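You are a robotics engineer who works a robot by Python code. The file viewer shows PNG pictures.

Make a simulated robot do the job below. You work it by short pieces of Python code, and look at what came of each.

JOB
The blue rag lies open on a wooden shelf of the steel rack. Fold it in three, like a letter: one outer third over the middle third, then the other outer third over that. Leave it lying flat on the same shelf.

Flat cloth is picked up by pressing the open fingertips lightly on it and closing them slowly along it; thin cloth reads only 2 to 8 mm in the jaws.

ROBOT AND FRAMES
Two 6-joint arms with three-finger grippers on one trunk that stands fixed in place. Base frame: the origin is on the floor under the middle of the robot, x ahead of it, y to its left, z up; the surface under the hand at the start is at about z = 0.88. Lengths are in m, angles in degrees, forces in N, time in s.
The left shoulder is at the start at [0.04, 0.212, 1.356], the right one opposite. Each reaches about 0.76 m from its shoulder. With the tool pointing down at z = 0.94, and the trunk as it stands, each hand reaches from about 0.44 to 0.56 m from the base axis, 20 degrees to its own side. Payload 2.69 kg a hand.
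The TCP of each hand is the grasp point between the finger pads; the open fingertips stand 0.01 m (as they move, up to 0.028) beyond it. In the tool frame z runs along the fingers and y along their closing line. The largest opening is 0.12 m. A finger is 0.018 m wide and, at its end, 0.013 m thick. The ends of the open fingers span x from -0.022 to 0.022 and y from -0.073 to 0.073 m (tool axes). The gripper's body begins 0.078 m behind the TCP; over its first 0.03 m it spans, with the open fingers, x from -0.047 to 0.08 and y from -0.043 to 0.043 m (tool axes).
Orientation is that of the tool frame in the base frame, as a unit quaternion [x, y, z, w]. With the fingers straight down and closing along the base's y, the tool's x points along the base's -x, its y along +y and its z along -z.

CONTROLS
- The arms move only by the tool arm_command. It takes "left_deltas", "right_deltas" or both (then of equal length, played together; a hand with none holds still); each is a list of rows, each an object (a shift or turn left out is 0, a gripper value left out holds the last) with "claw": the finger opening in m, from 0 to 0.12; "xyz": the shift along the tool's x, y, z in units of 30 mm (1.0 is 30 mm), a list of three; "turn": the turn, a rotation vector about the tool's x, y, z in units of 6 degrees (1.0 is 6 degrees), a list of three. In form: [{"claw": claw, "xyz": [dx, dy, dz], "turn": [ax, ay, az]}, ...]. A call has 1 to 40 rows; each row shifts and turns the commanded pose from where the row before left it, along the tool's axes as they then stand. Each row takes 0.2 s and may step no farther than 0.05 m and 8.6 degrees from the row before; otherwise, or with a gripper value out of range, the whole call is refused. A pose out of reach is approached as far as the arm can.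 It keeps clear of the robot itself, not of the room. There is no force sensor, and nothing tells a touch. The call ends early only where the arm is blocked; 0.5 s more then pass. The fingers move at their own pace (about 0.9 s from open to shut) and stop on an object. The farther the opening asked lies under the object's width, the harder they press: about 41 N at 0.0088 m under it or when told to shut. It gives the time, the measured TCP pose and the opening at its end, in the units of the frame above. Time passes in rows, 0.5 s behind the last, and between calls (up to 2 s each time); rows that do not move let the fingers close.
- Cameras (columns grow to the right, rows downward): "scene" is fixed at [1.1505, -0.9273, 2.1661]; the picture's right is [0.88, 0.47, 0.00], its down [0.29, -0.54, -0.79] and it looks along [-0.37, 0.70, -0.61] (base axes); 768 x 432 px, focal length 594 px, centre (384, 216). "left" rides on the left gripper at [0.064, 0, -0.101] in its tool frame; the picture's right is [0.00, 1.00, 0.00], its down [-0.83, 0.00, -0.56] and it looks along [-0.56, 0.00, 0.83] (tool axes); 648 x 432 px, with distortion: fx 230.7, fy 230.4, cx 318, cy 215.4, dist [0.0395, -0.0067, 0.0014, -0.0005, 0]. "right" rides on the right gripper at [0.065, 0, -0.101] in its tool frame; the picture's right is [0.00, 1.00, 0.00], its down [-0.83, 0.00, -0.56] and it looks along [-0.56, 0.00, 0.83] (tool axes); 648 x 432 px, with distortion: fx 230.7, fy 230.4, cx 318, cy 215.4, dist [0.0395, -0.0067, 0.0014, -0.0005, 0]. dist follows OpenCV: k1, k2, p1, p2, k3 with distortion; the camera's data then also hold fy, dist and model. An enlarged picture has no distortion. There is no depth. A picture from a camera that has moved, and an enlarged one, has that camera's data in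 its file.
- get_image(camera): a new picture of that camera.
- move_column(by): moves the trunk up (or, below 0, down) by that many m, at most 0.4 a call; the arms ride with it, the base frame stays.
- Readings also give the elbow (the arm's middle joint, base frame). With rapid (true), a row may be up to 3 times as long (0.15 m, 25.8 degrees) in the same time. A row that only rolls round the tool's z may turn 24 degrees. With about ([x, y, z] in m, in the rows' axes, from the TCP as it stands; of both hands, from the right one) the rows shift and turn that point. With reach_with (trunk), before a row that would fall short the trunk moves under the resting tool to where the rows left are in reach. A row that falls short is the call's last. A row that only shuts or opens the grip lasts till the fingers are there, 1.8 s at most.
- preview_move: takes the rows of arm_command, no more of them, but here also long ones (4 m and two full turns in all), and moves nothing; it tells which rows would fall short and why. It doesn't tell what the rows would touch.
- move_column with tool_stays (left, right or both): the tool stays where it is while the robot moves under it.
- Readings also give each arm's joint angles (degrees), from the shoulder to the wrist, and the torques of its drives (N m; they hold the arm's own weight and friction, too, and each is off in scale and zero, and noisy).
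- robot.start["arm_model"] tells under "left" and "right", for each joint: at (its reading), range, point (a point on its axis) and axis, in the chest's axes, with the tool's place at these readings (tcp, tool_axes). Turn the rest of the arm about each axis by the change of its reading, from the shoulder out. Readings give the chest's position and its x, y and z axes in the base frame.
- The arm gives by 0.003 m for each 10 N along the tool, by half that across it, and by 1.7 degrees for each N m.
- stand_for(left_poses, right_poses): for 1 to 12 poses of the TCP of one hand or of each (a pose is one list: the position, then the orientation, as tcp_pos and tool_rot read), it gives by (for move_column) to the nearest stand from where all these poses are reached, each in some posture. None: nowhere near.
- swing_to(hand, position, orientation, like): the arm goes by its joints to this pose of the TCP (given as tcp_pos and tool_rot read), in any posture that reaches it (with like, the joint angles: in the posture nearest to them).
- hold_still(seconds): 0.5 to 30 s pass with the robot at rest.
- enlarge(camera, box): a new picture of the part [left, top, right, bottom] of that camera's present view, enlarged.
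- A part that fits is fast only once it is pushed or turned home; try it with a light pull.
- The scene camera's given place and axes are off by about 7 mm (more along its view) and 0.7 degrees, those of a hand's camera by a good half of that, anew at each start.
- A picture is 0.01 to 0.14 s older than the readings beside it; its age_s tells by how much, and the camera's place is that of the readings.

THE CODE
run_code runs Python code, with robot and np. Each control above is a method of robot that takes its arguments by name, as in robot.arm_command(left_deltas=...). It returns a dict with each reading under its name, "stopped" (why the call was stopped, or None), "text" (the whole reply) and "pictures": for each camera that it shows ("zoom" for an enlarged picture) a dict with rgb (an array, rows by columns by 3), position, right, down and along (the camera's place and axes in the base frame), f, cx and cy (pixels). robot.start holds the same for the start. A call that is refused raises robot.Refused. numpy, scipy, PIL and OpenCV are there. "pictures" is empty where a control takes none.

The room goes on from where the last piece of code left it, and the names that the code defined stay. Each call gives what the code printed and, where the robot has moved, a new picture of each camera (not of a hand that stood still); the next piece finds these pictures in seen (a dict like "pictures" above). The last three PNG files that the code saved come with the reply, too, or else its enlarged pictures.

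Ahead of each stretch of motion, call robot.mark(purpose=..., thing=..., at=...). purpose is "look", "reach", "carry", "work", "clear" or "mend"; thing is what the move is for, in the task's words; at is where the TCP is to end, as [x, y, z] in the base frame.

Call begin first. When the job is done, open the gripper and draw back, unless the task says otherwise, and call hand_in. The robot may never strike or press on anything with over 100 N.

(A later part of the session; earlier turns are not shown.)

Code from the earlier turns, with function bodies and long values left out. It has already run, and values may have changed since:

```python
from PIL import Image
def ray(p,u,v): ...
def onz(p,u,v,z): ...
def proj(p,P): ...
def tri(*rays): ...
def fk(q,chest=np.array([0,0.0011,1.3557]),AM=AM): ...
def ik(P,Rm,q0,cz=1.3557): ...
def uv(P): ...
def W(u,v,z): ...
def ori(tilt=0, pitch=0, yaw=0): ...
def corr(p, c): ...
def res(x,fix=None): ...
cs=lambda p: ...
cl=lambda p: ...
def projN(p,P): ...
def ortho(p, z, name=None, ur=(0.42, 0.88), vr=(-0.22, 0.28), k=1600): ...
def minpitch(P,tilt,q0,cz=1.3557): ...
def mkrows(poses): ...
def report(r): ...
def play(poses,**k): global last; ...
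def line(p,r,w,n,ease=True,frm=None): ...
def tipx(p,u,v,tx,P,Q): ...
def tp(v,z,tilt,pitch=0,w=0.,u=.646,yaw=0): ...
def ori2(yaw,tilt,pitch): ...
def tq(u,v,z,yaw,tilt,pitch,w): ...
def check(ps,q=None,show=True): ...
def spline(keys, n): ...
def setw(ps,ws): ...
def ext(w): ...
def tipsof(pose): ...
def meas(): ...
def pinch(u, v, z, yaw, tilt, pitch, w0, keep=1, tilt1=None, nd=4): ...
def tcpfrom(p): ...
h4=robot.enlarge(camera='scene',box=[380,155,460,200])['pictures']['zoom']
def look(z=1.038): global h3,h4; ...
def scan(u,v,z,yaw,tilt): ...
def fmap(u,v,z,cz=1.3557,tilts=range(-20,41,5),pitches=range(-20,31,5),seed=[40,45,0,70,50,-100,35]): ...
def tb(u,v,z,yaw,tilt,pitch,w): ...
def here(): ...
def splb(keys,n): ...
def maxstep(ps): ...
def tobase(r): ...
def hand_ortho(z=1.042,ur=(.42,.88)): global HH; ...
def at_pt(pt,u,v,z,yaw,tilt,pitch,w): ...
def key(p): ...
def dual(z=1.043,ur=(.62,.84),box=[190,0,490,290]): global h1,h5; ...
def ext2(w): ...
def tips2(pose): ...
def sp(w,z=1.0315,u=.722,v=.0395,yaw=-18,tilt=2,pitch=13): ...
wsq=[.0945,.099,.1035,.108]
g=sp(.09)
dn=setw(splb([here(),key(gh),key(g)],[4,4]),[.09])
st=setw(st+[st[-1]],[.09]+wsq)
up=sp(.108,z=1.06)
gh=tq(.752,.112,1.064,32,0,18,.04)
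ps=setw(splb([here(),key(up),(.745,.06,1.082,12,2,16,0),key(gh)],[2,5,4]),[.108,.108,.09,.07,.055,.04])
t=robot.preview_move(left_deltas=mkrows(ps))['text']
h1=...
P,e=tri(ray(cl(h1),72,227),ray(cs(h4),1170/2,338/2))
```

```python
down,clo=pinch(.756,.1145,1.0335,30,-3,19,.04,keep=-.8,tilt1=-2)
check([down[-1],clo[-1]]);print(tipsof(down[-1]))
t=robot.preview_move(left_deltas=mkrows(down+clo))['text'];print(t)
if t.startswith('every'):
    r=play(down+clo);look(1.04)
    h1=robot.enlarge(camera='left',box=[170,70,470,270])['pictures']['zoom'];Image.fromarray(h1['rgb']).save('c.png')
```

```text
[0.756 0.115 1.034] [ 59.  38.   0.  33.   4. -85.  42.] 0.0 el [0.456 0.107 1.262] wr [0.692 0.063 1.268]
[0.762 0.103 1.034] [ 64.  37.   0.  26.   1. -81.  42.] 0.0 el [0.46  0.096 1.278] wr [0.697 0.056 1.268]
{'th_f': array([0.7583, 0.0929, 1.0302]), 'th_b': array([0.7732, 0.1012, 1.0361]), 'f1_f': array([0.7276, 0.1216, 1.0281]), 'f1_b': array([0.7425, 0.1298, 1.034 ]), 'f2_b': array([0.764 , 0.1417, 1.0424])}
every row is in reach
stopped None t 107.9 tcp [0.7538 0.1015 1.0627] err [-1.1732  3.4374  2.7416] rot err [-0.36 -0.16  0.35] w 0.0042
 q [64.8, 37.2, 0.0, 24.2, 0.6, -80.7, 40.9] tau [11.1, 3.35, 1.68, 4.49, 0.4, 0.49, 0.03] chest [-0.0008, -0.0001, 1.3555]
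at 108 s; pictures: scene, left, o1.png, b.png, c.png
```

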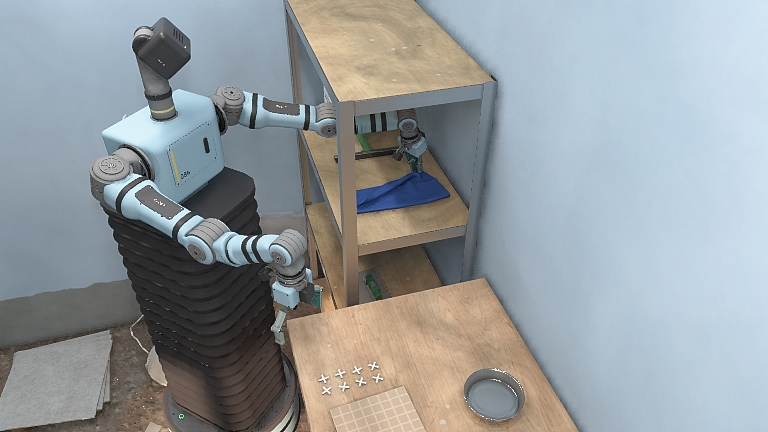

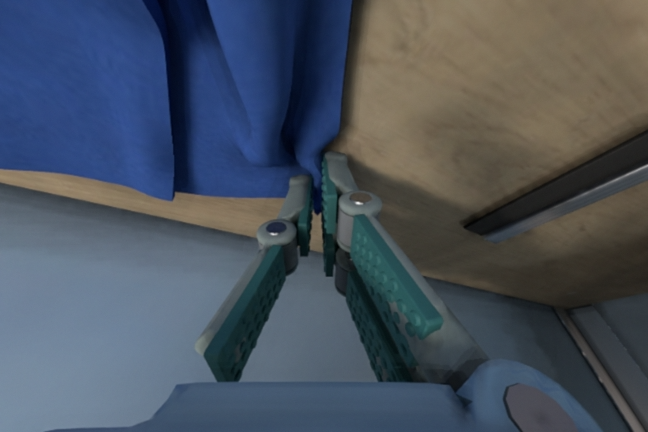

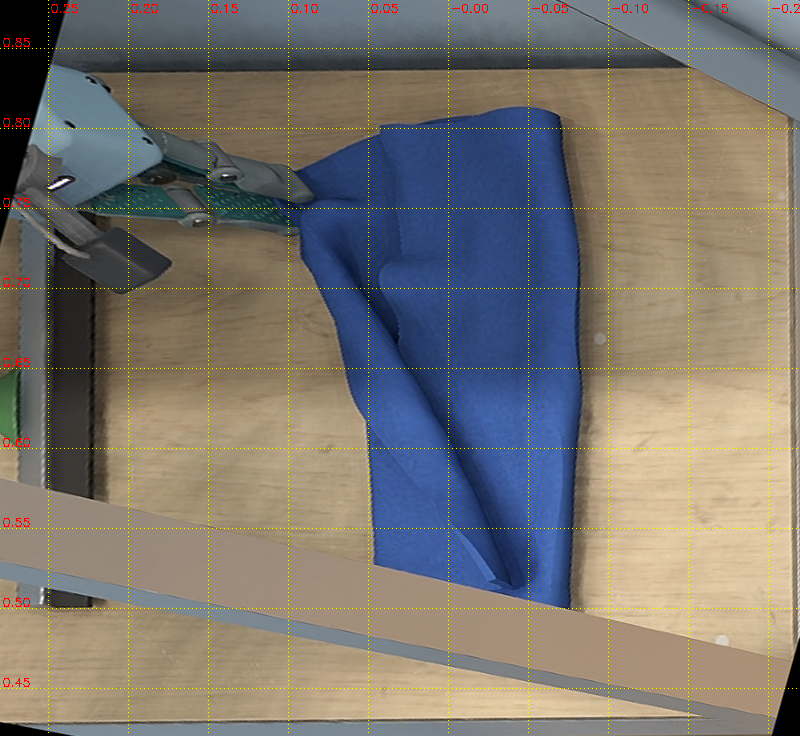

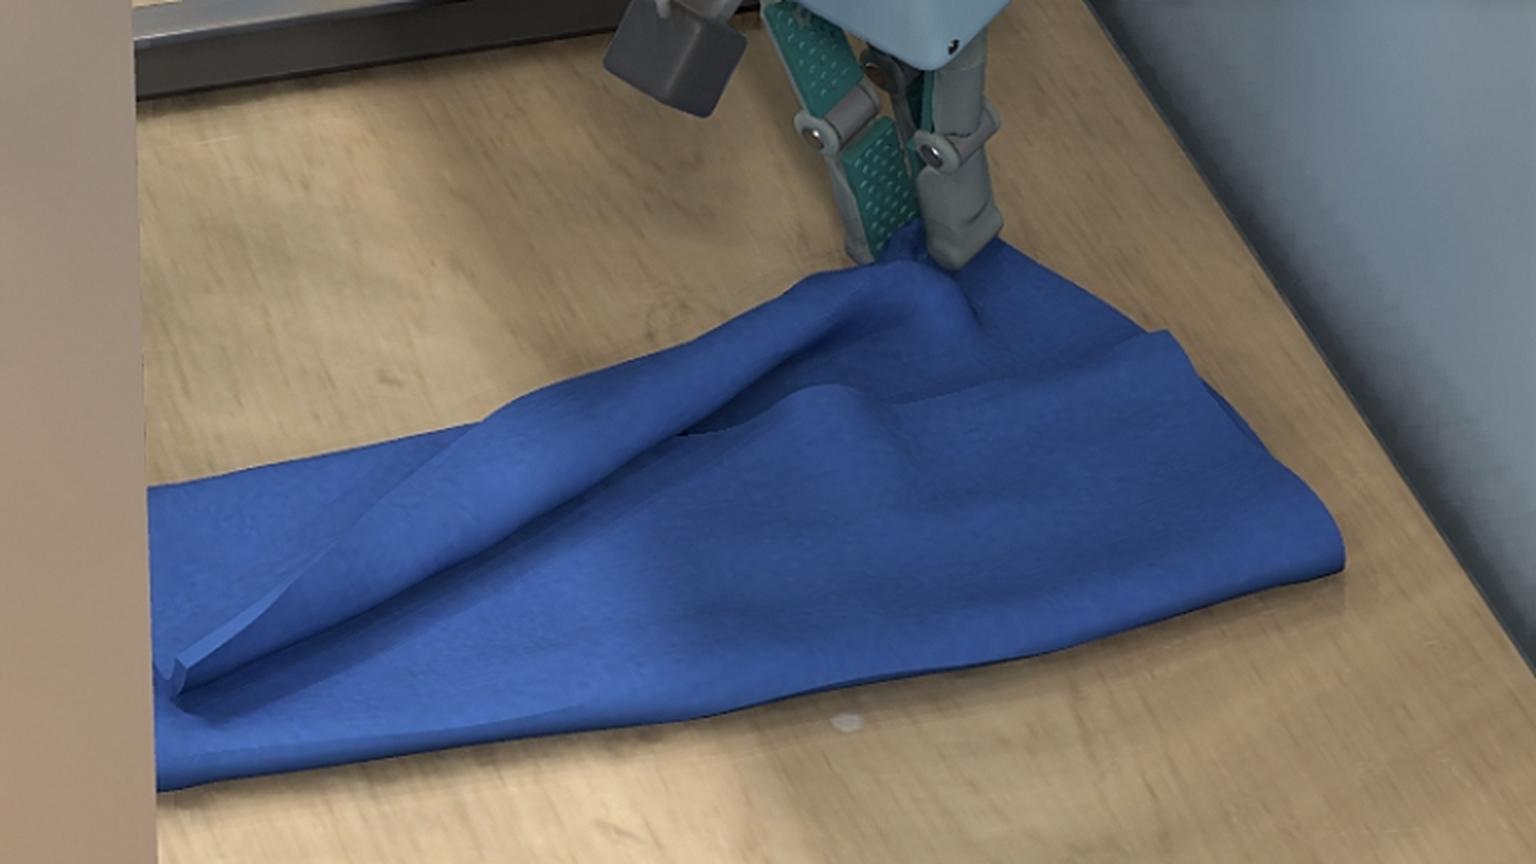

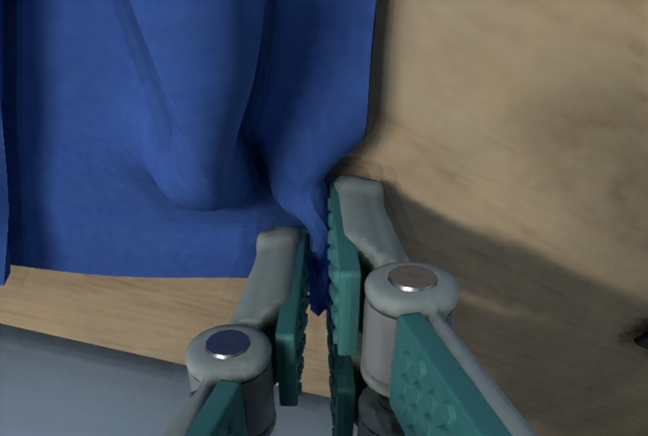

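```python
ps=setw(splb([here(),(.770,.094,1.066,22,-10,18,0),(.787,.052,1.099,10,-13,25,0),(.793,.008,1.097,3,-15,30,0)],[3,4,4]),[0.])
check(ps);print(maxstep(ps))
t=robot.preview_move(left_deltas=mkrows(ps))['text'];print(t)
if t.startswith('every') and maxstep(ps)[1]<8.5:
    robot.mark(purpose='work',thing='blue rag',at=[float(a) for a in tb(.797,-.033,1.058,0,-10,32,0)[0]])
    r=play(ps);look(1.04);hand_ortho(1.04,ur=(.6,.86))
```

```text
[0.764 0.102 1.045] [ 63.  38.   0.  30.   3. -84.  38.] 0.0 el [0.459 0.1   1.275] wr [0.696 0.058 1.28 ]
[0.767 0.099 1.056] [ 63.  38.   0.  33.   3. -86.  36.] 0.0 el [0.459 0.101 1.274] wr [0.695 0.057 1.29 ]
[0.77  0.094 1.066] [ 63.  38.   0.  35.   3. -87.  33.] 0.0 el [0.459 0.101 1.274] wr [0.693 0.053 1.299]
[0.774 0.087 1.076] [ 63.  37.   0.  37.   2. -87.  30.] 0.0 el [0.459 0.097 1.275] wr [0.691 0.045 1.307]
[0.779 0.076 1.087] [ 64.  36.   0.  38.  -0. -87.  27.] 0.0 el [0.458 0.089 1.276] wr [0.689 0.031 1.314]
[0.784 0.064 1.096] [ 65.  34.   0.  38.  -3. -87.  25.] 0.0 el [0.457 0.079 1.277] wr [0.685 0.015 1.319]
[0.787 0.052 1.099] [ 65.  32.   0.  38.  -6. -86.  24.] 0.0 el [0.456 0.071 1.277] wr [0.682 0.001 1.318]
[0.789 0.041 1.099] [ 65.  31.   0.  38.  -8. -85.  22.] 0.0 el [0.453 0.063 1.275] wr [ 0.679 -0.011  1.315]
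[0.791 0.03  1.099] [ 65.  29.   0.  38. -10. -83.  22.] 0.0 el [0.451 0.056 1.274] wr [ 0.676 -0.023  1.312]
[0.792 0.019 1.098] [ 66.  27.   0.  37. -12. -82.  21.] 0.0 el [0.449 0.048 1.274] wr [ 0.672 -0.036  1.309]
[0.793 0.008 1.097] [ 66.  26.   0.  36. -13. -81.  21.] 0.0 el [0.447 0.04  1.274] wr [ 0.669 -0.048  1.305]
(np.float64(0.015734647563743247), np.float64(4.083668338046652))
every row is in reach
stopped None t 110.7 tcp [0.7784 0.0017 1.1207] err [-0.6498 -0.0636  0.2775] rot err [-0.22  0.01 -0.06] w 0.0042
 q [65.6, 26.0, 0.0, 36.6, -13.4, -81.0, 20.9] tau [13.61, 3.71, 1.37, 6.04, -0.36, 0.52, -0.12] chest [-0.0002, -0.0004, 1.3567]
at 111 s; pictures: scene, left, o1.png, b.png, o2.png
```

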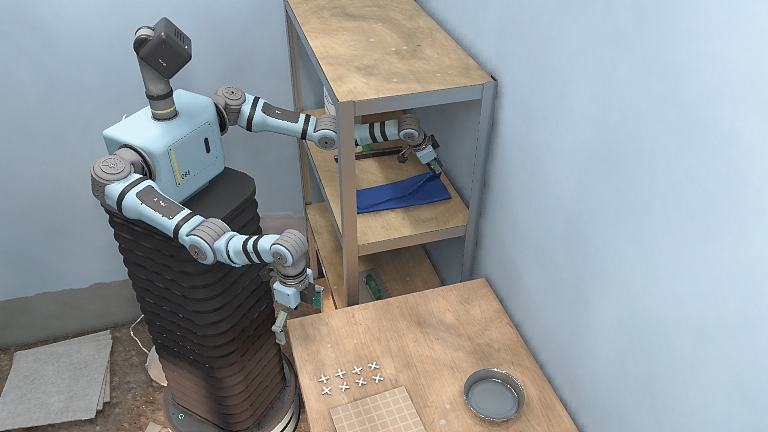

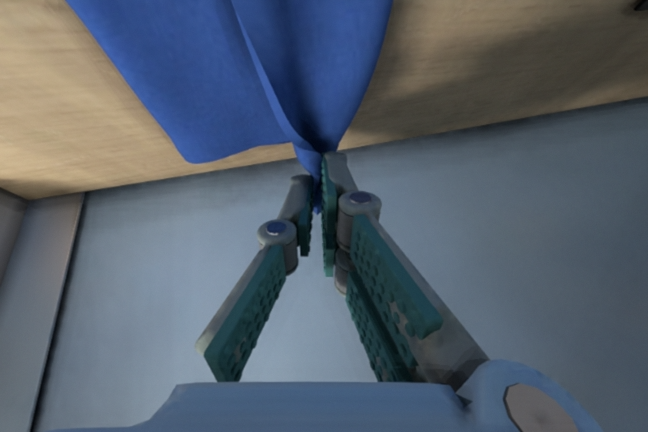

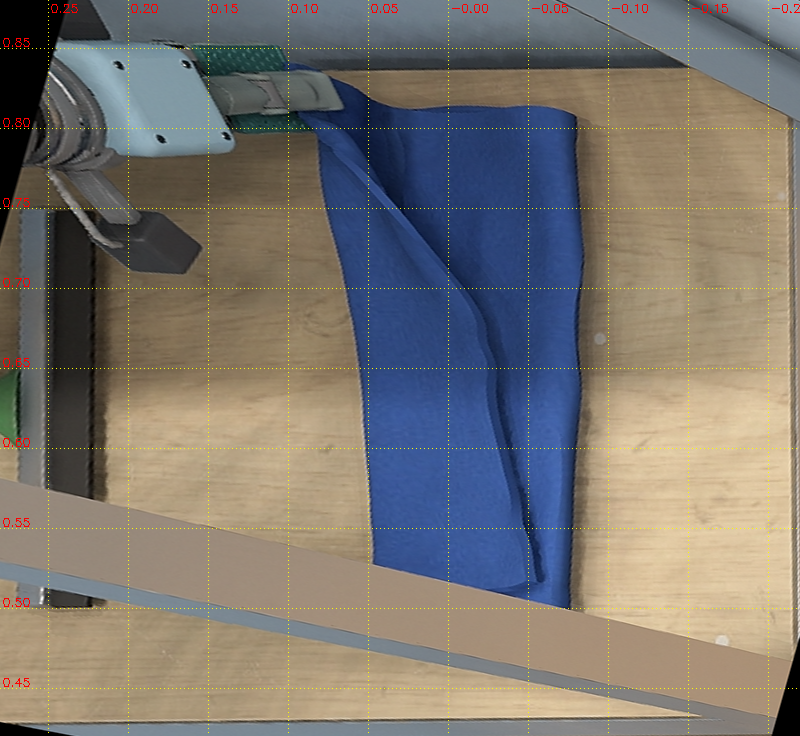

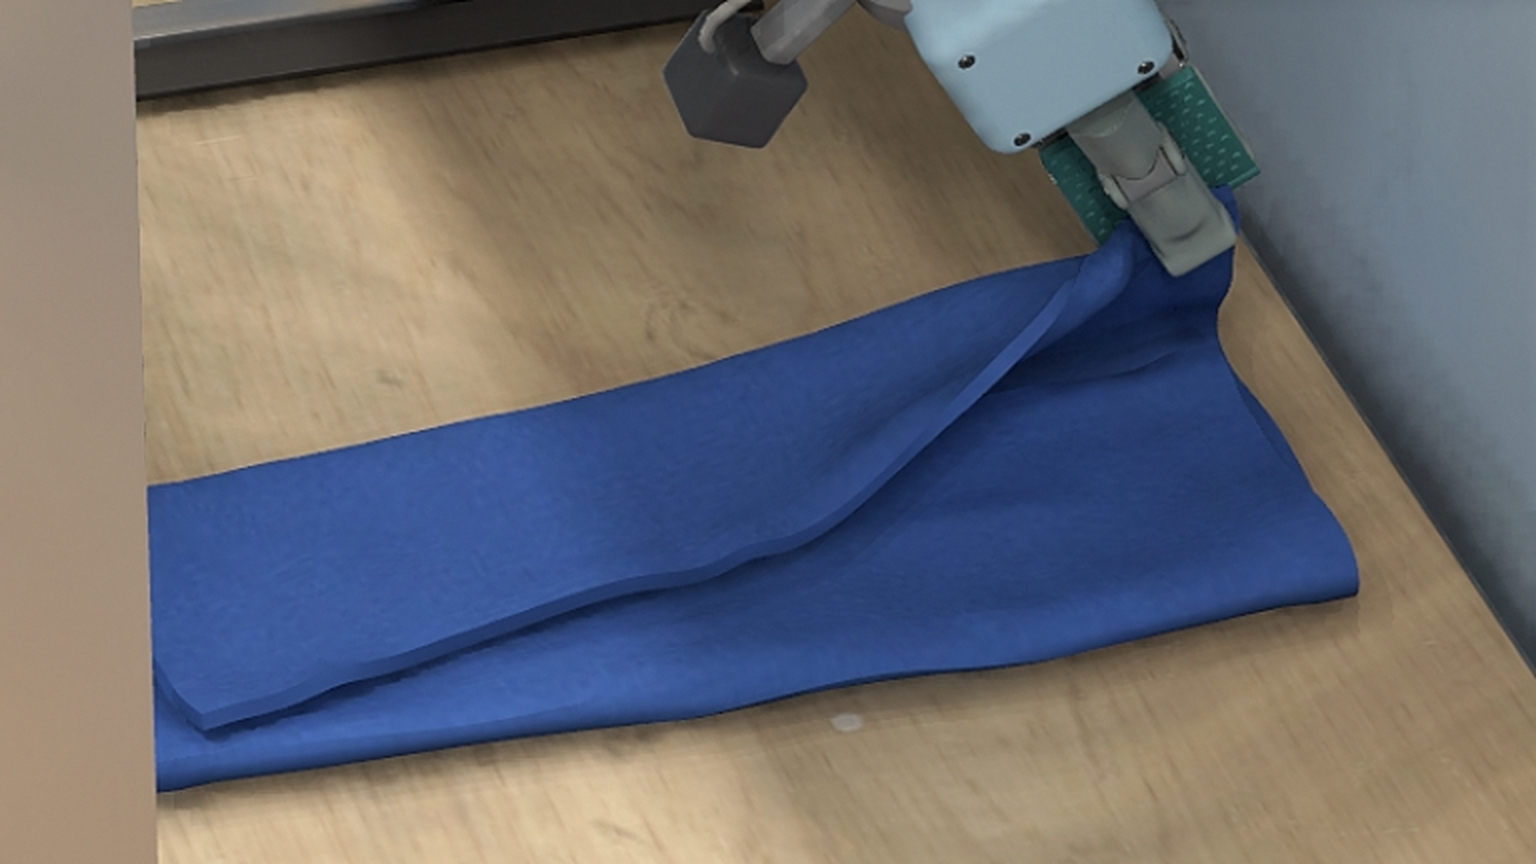

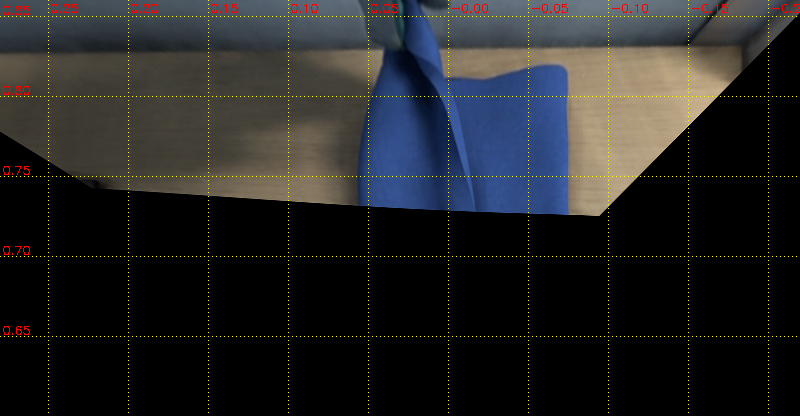

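```python
ps=setw(splb([here(),(.798,-.024,1.082,1,-12,33,0),(.799,-.042,1.061,0,-8,33,0)],[3,4]),[0.])
check(ps);print(maxstep(ps),tipsof((ps[-1][0],ps[-1][1],.004)))
t=robot.preview_move(left_deltas=mkrows(ps))['text'];print(t)
if t.startswith('every') and maxstep(ps)[1]<8.5:
    r=play(ps);look(1.044);hand_ortho(1.04,ur=(.6,.86))
```

```text
[ 0.795 -0.005  1.092] [ 66.  25.   0.  35. -14. -78.  22.] 0.0 el [0.445 0.035 1.272] wr [ 0.666 -0.056  1.298]
[ 0.797 -0.016  1.087] [ 66.  24.   0.  34. -14. -76.  23.] 0.0 el [0.443 0.031 1.271] wr [ 0.663 -0.063  1.291]
[ 0.798 -0.024  1.082] [ 66.  23.   0.  32. -14. -74.  23.] 0.0 el [0.442 0.028 1.272] wr [ 0.663 -0.067  1.286]
[ 0.798 -0.03   1.077] [ 67.  23.   0.  29. -14. -72.  24.] 0.0 el [0.442 0.025 1.276] wr [ 0.663 -0.07   1.281]
[ 0.799 -0.036  1.072] [ 68.  23.   0.  27. -14. -70.  24.] 0.0 el [0.442 0.023 1.279] wr [ 0.663 -0.072  1.277]
[ 0.799 -0.04   1.066] [ 68.  22.   0.  25. -13. -68.  25.] 0.0 el [0.443 0.022 1.281] wr [ 0.664 -0.073  1.272]
[ 0.799 -0.042  1.061] [ 68.  22.   0.  24. -13. -67.  25.] 0.0 el [0.442 0.022 1.28 ] wr [ 0.664 -0.071  1.267]
(np.float64(0.013420489255903506), np.float64(1.6808973248897268)) {'th_f': array([ 0.7913, -0.0433,  1.0561]), 'th_b': array([ 0.8064, -0.0447,  1.0658]), 'f1_f': array([ 0.7804, -0.0384,  1.0497]), 'f1_b': array([ 0.7955, -0.0398,  1.0594]), 'f2_b': array([ 0.8173, -0.0417,  1.0734])}
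every row is in reach
stopped None t 112.4 tcp [ 0.7851 -0.0433  1.0835] err [ 1.3018  1.9643 -0.7542] rot err [-0.06 -0.05  0.3 ] w 0.0042
 q [66.0, 22.9, 0.0, 27.8, -11.7, -68.3, 24.5] tau [14.62, 3.37, 1.35, 6.81, -0.24, 0.64, -0.13] chest [-0.0001, -0.0002, 1.3567]
at 112 s; pictures: scene, left, o1.png, b.png, o2.png
```

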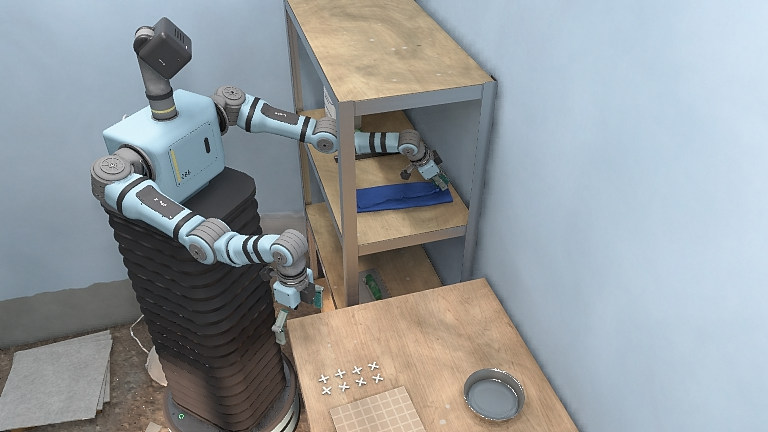

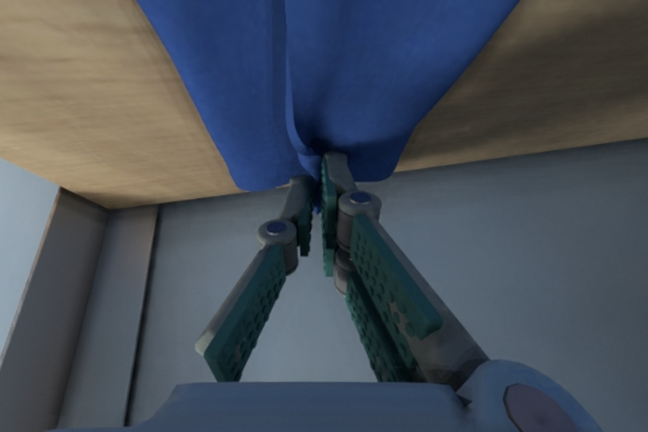

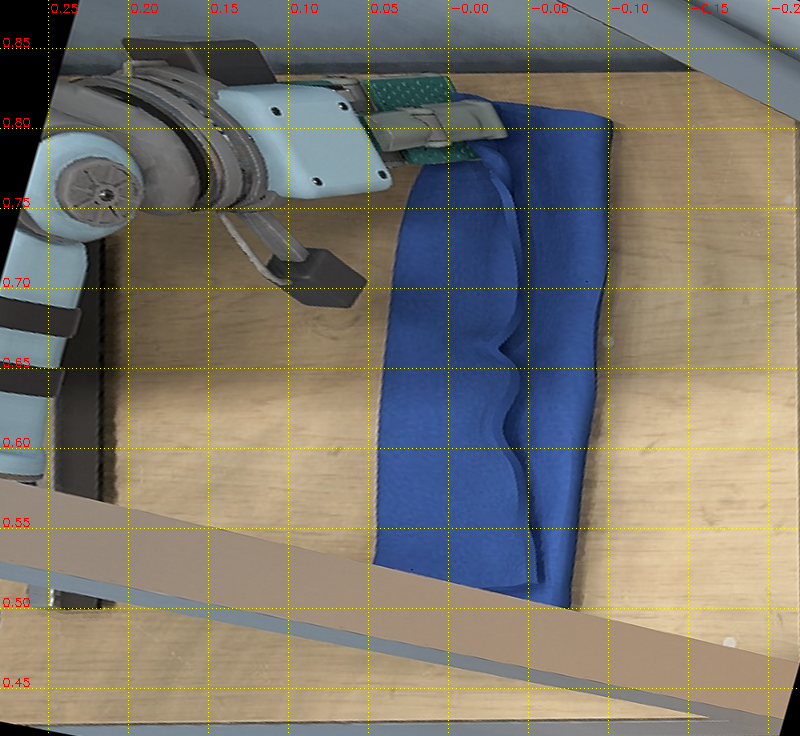

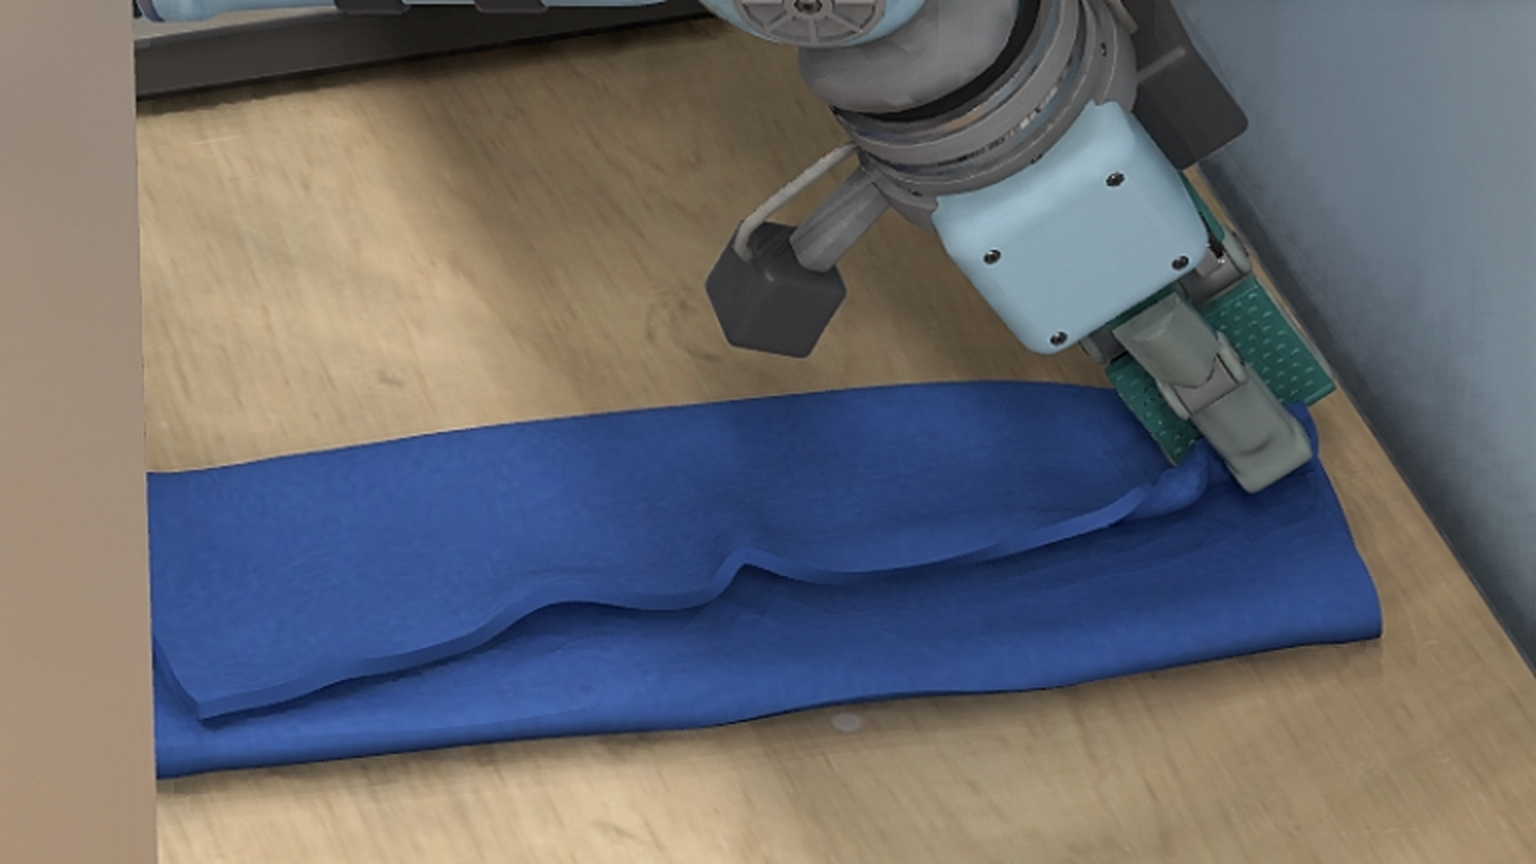

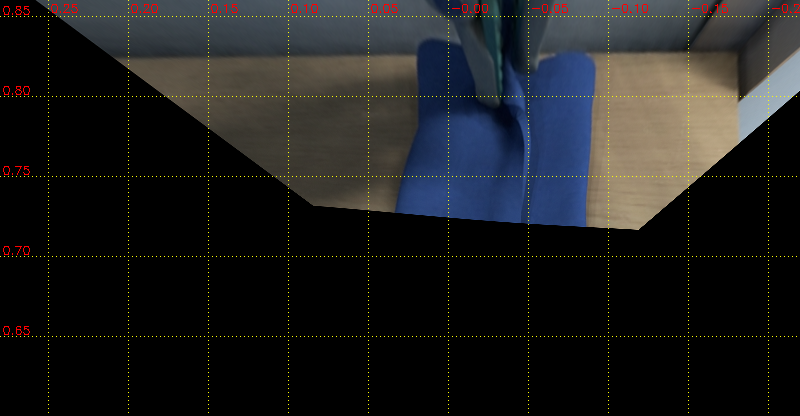

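```python
print(here())
look(1.043)
```

```text
(np.float64(0.7989999999999999), np.float64(-0.04200000000000005), np.float64(1.061), np.float64(7.258893219841411e-08), np.float64(-8.000000062867471), np.float64(33.0000000087214), 0.0)
at 112 s; pictures: o1.png, b.png
```

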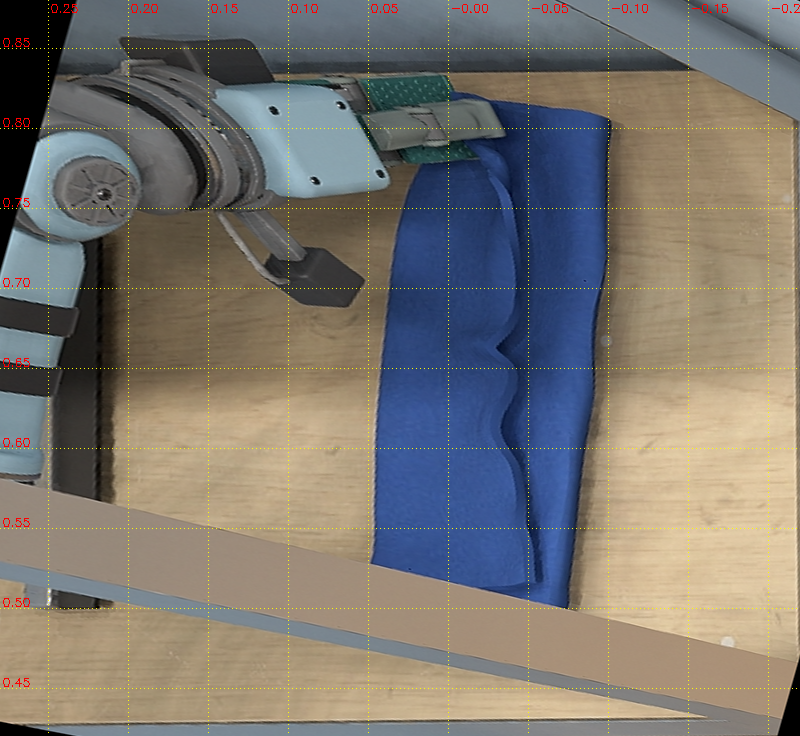

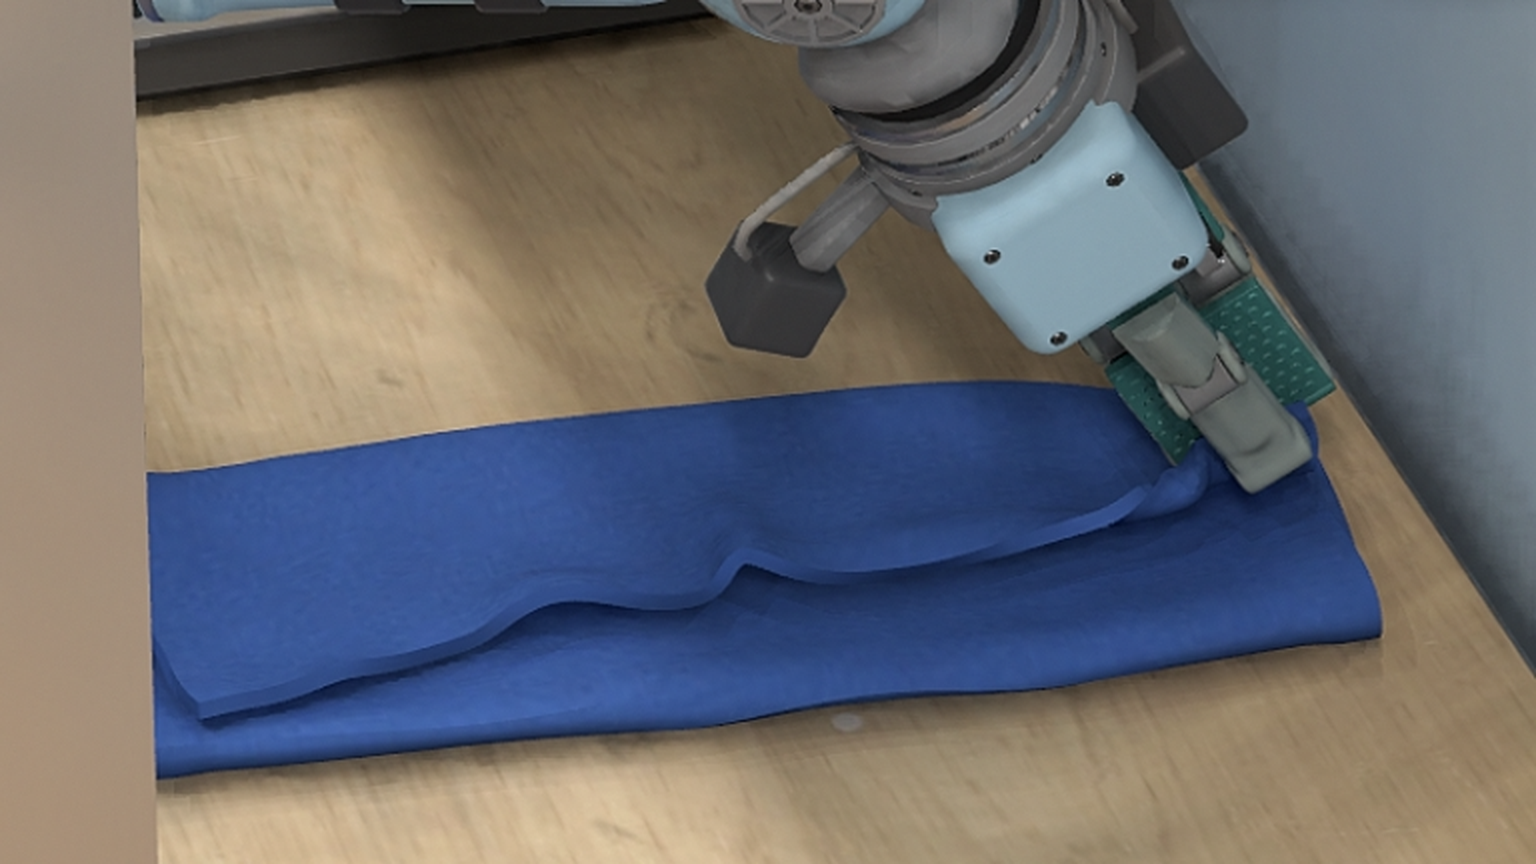

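```python
g=robot.get_image(camera='left')['pictures']['left']
Image.fromarray(g['rgb']).resize((1296,864),Image.LANCZOS).save('a.png')
dual(1.045)
u=.799;v=-.042
ps=setw(splb([here(),(u-.001,v-.003,1.061,3,-5,33,0),(u-.004,v-.06,1.063,3,0,35,0),(.745,-.09,1.092,3,8,22,0)],[2,4,3]),[.016,.028])
print(robot.preview_move(left_deltas=mkrows(ps))['text'])
for p in ps: print(key(p), tipsof(p))
```

```text
every row is in reach
(np.float64(0.798542572463768), np.float64(-0.04287742718446594), np.float64(1.061), np.float64(2.0000000456378757), np.float64(-6.448554465229506), np.float64(33.000000001899224), 0.016) {'th_f': array([ 0.7912, -0.0506,  1.0554]), 'th_b': array([ 0.8063, -0.0511,  1.0652]), 'f1_f': array([ 0.7799, -0.0343,  1.0498]), 'f1_b': array([ 0.795 , -0.0348,  1.0596]), 'f2_b': array([ 0.8167, -0.0355,  1.0737])}
(np.float64(0.7979999999999999), np.float64(-0.044999999999999984), np.float64(1.061), np.float64(3.000000001799961), np.float64(-5.0000000015977974), np.float64(32.99999999999346), 0.028) {'th_f': array([ 0.791 , -0.059 ,  1.0554]), 'th_b': array([ 0.8061, -0.0589,  1.0652]), 'f1_f': array([ 0.7789, -0.0312,  1.0499]), 'f1_b': array([ 0.794 , -0.0311,  1.0598]), 'f2_b': array([ 0.8157, -0.0309,  1.074 ])}
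(np.float64(0.7974824709488989), np.float64(-0.05530703883495151), np.float64(1.0611262234910277), np.float64(2.9999999991583195), np.float64(-3.7686198100216473), np.float64(33.31249999999102), 0.028) {'th_f': array([ 0.7905, -0.0694,  1.0558]), 'th_b': array([ 0.8055, -0.0691,  1.0657]), 'f1_f': array([ 0.7784, -0.0417,  1.0497]), 'f1_b': array([ 0.7934, -0.0414,  1.0596]), 'f2_b': array([ 0.8151, -0.041 ,  1.0739])}
(np.float64(0.7969568790521367), np.float64(-0.07474514563106796), np.float64(1.0615032626427405), np.float64(2.9999999991386233), np.float64(-2.6772038630878257), np.float64(34.00000000000918), 0.028) {'th_f': array([ 0.79  , -0.089 ,  1.0563]), 'th_b': array([ 0.8049, -0.0885,  1.0664]), 'f1_f': array([ 0.778 , -0.0613,  1.0495]), 'f1_b': array([ 0.793 , -0.0609,  1.0596]), 'f2_b': array([ 0.8145, -0.0602,  1.0742])}
(np.float64(0.7962028476293059), np.float64(-0.09356067961165057), np.float64(1.0621286704730832), np.float64(2.999999999724295), np.float64(-1.4971859847762516), np.float64(34.687500000004235), 0.028) {'th_f': array([ 0.7893, -0.1079,  1.0572]), 'th_b': array([ 0.8041, -0.1072,  1.0674]), 'f1_f': array([ 0.7774, -0.0804,  1.0497]), 'f1_b': array([ 0.7922, -0.0797,  1.0599]), 'f2_b': array([ 0.8136, -0.0788,  1.0747])}
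(np.float64(0.7949999999999999), np.float64(-0.10199999999999997), np.float64(1.063), np.float64(2.9999994937492858), np.float64(3.232542269415717e-07), np.float64(35.000020055934044), 0.028) {'th_f': array([ 0.7881, -0.1165,  1.0584]), 'th_b': array([ 0.8029, -0.1155,  1.0687]), 'f1_f': array([ 0.7763, -0.0892,  1.0501]), 'f1_b': array([ 0.791 , -0.0882,  1.0604]), 'f2_b': array([ 0.8123, -0.0869,  1.0753])}
(np.float64(0.7865896294783861), np.float64(-0.10151587301587302), np.float64(1.0679388988149183), np.float64(3.0000000003183516), np.float64(2.116320296479543), np.float64(33.052910052923494), 0.028) {'th_f': array([ 0.7796, -0.1161,  1.0641]), 'th_b': array([ 0.7947, -0.1148,  1.0739]), 'f1_f': array([ 0.7675, -0.0891,  1.0552]), 'f1_b': array([ 0.7825, -0.0878,  1.065 ]), 'f2_b': array([ 0.8043, -0.086 ,  1.0791])}
(np.float64(0.7680686242630026), np.float64(-0.09836507936507938), np.float64(1.0786599255979352), np.float64(2.9999999994074216), np.float64(4.855779196446804), np.float64(28.21693121742888), 0.028) {'th_f': array([ 0.7607, -0.1131,  1.0761]), 'th_b': array([ 0.7766, -0.1114,  1.0845]), 'f1_f': array([ 0.748 , -0.0865,  1.067 ]), 'f1_b': array([ 0.7638, -0.0848,  1.0754]), 'f2_b': array([ 0.7867, -0.0824,  1.0875])}
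(np.float64(0.7449999999999999), np.float64(-0.09000000000000001), np.float64(1.092), np.float64(2.999999993928128), np.float64(8.000000004124487), np.float64(22.000000001684725), 0.028) {'th_f': array([ 0.7373, -0.1047,  1.0911]), 'th_b': array([ 0.754 , -0.1029,  1.0976]), 'f1_f': array([ 0.7239, -0.0785,  1.0819]), 'f1_b': array([ 0.7406, -0.0766,  1.0885]), 'f2_b': array([ 0.7646, -0.0739,  1.0979])}
at 112 s; pictures: scene, a.png, c.png
```

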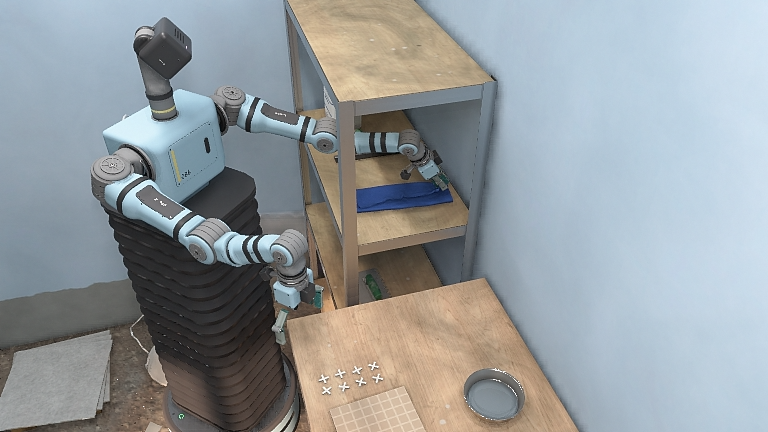

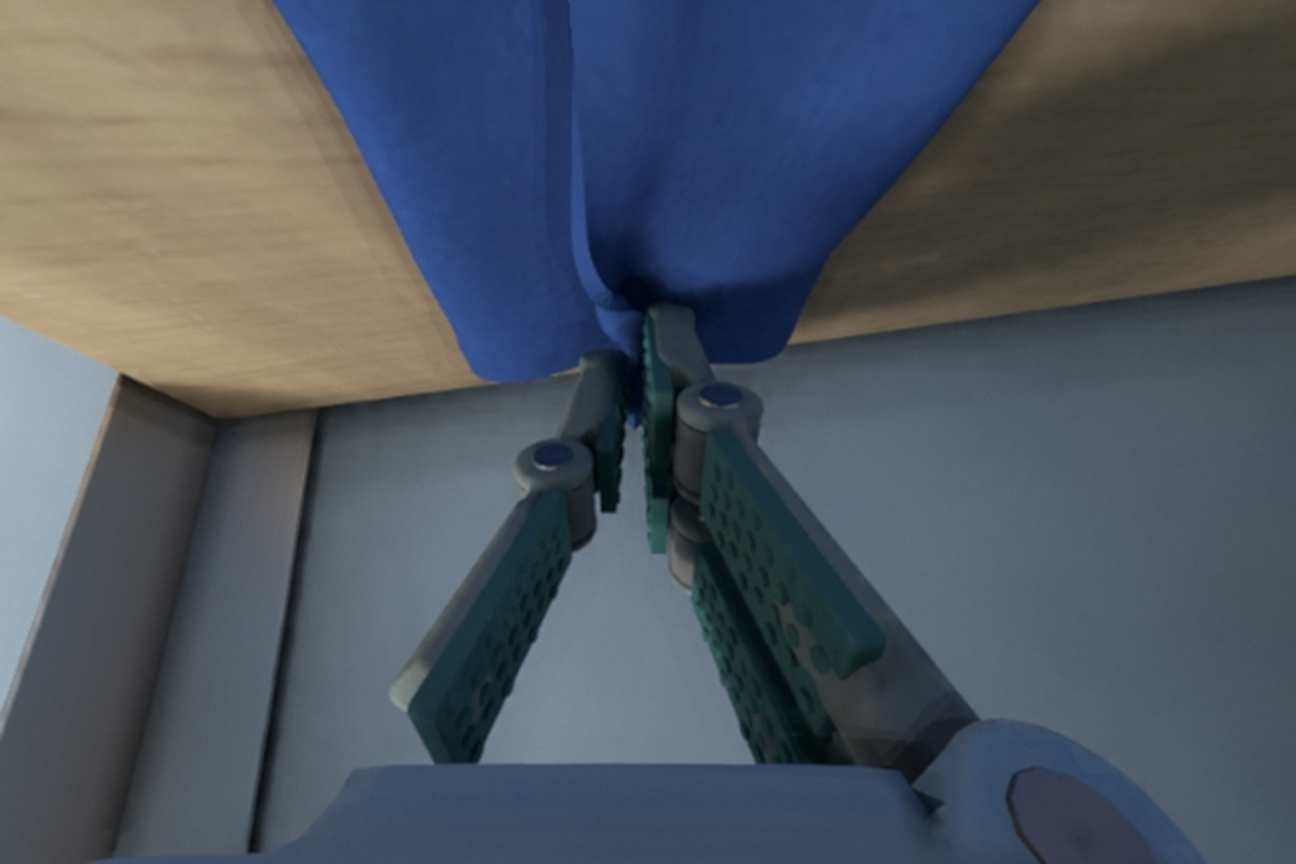

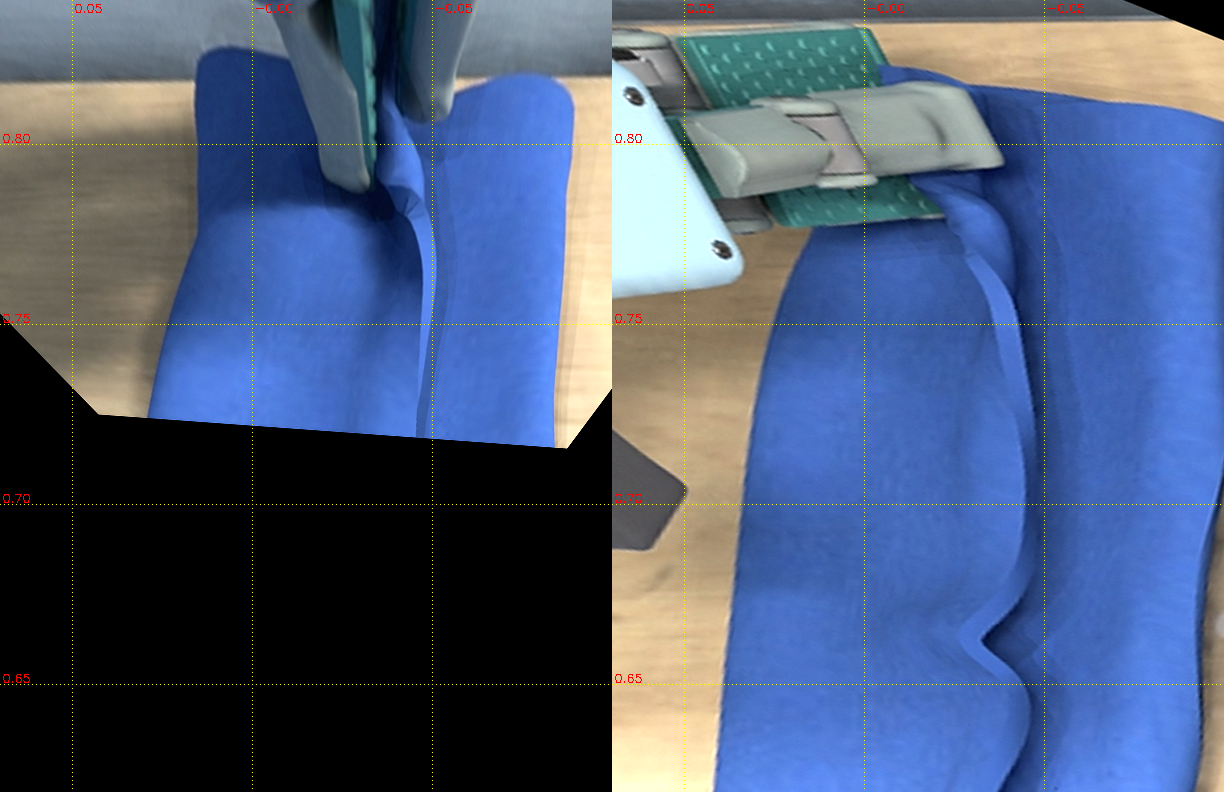

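```python
robot.mark(purpose='clear',thing='blue rag',at=[float(a) for a in ps[-1][0]])
play(ps)
look(1.043)
g=last['pictures']['left']
```

```text
stopped None t 114.7 tcp [ 0.735  -0.085   1.1176] err [ 0.4884  1.3856 -0.1085] rot err [-0.03 -0.36  0.27] w 0.0279
 q [61.7, 25.3, 0.0, 48.3, 9.4, -88.5, 30.3] tau [14.37, 2.92, 1.65, 6.13, 0.13, 0.5, -0.07] chest [-0.0004, 0.001, 1.3567]
Traceback (most recent call last):
  File "code89", line 4, in <module>
    g=last['pictures']['left']
      ~~~~~~~~~~~~~~~~^^^^^^^^
KeyError: 'left'
at 115 s; pictures: scene, left, o1.png, b.png
```

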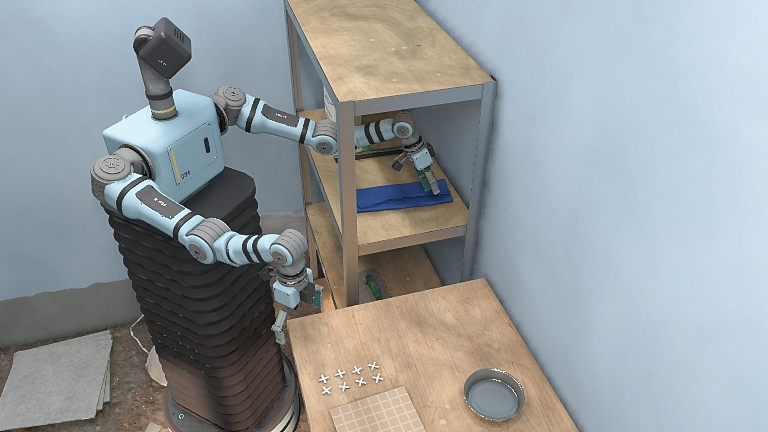

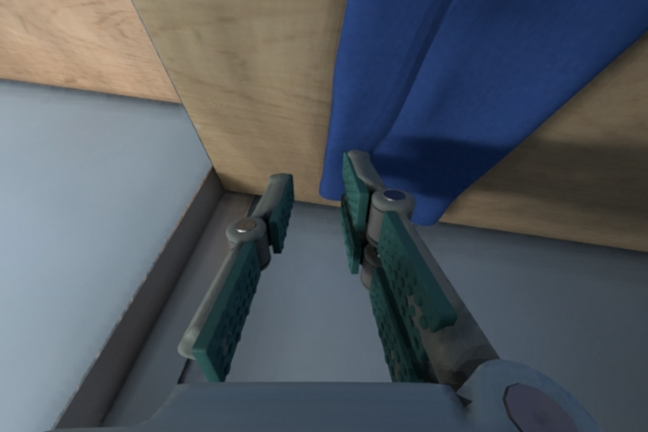

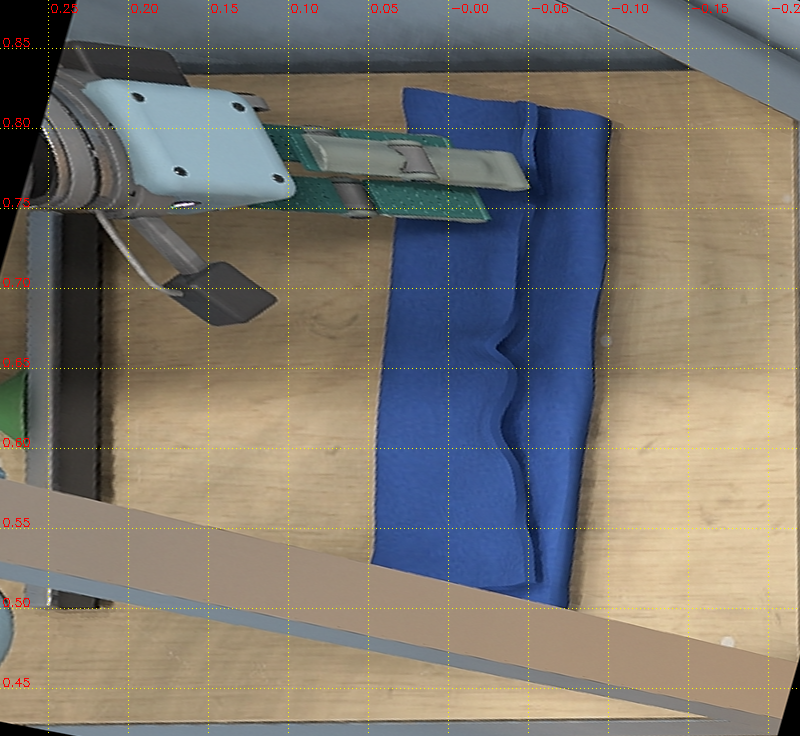

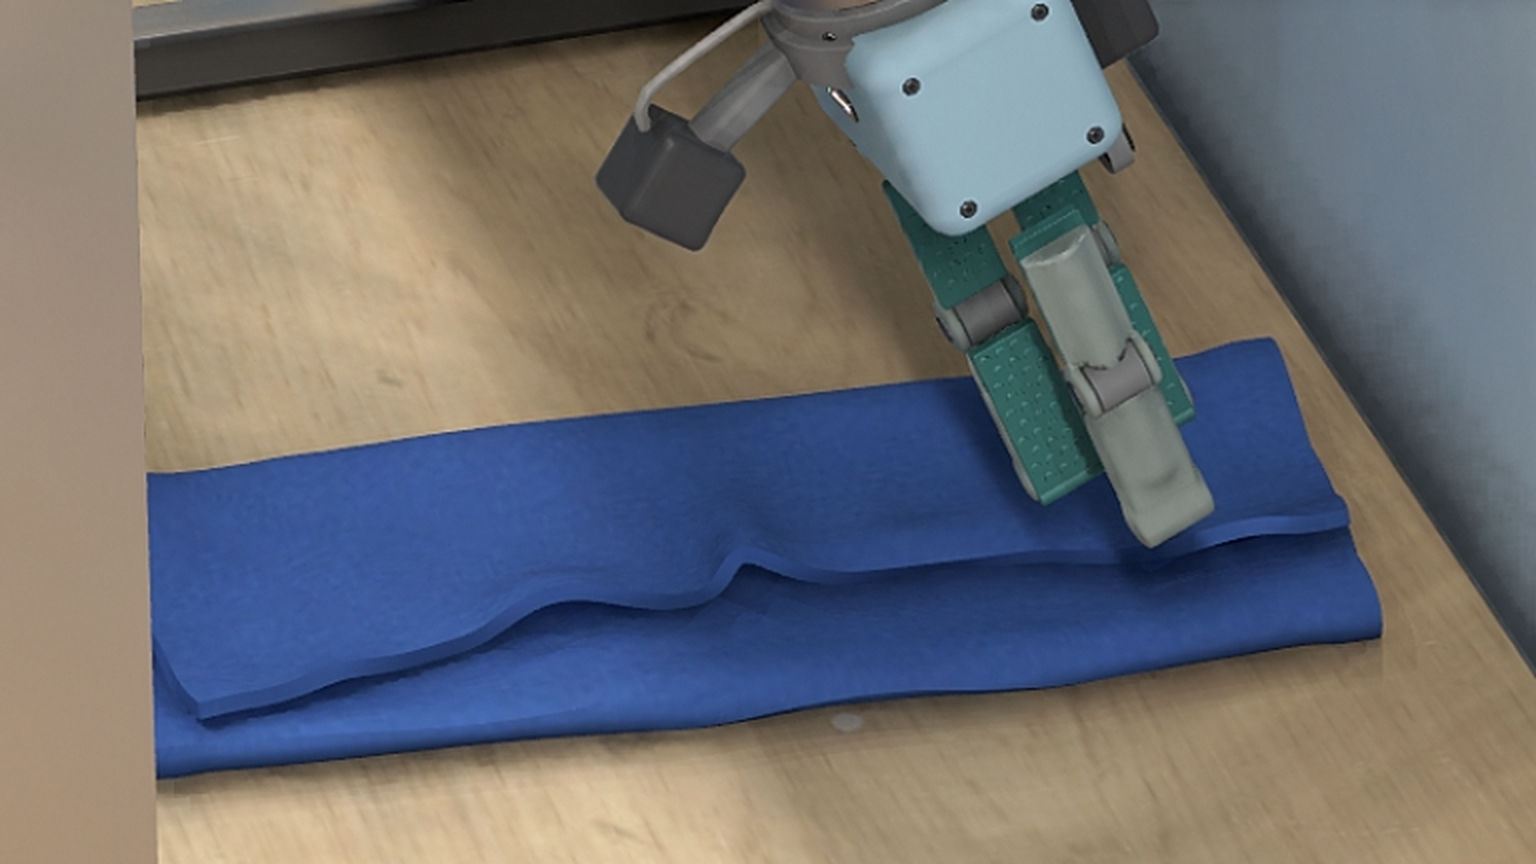

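```python
dual(1.043,ur=(.62,.84),box=[300,0,648,250])
Image.fromarray(np.clip(h1['rgb'].astype(float)*1.6,0,255).astype('uint8')).save('a.png')
h6=robot.enlarge(camera='scene',box=[400,172,464,208])['pictures']['zoom']
Image.fromarray(np.clip(h6['rgb'].astype(float)*1.5,0,255).astype('uint8')).resize((1536,864),Image.LANCZOS).save('b.png')
```

```text
at 115 s; pictures: c.png, a.png, b.png
```

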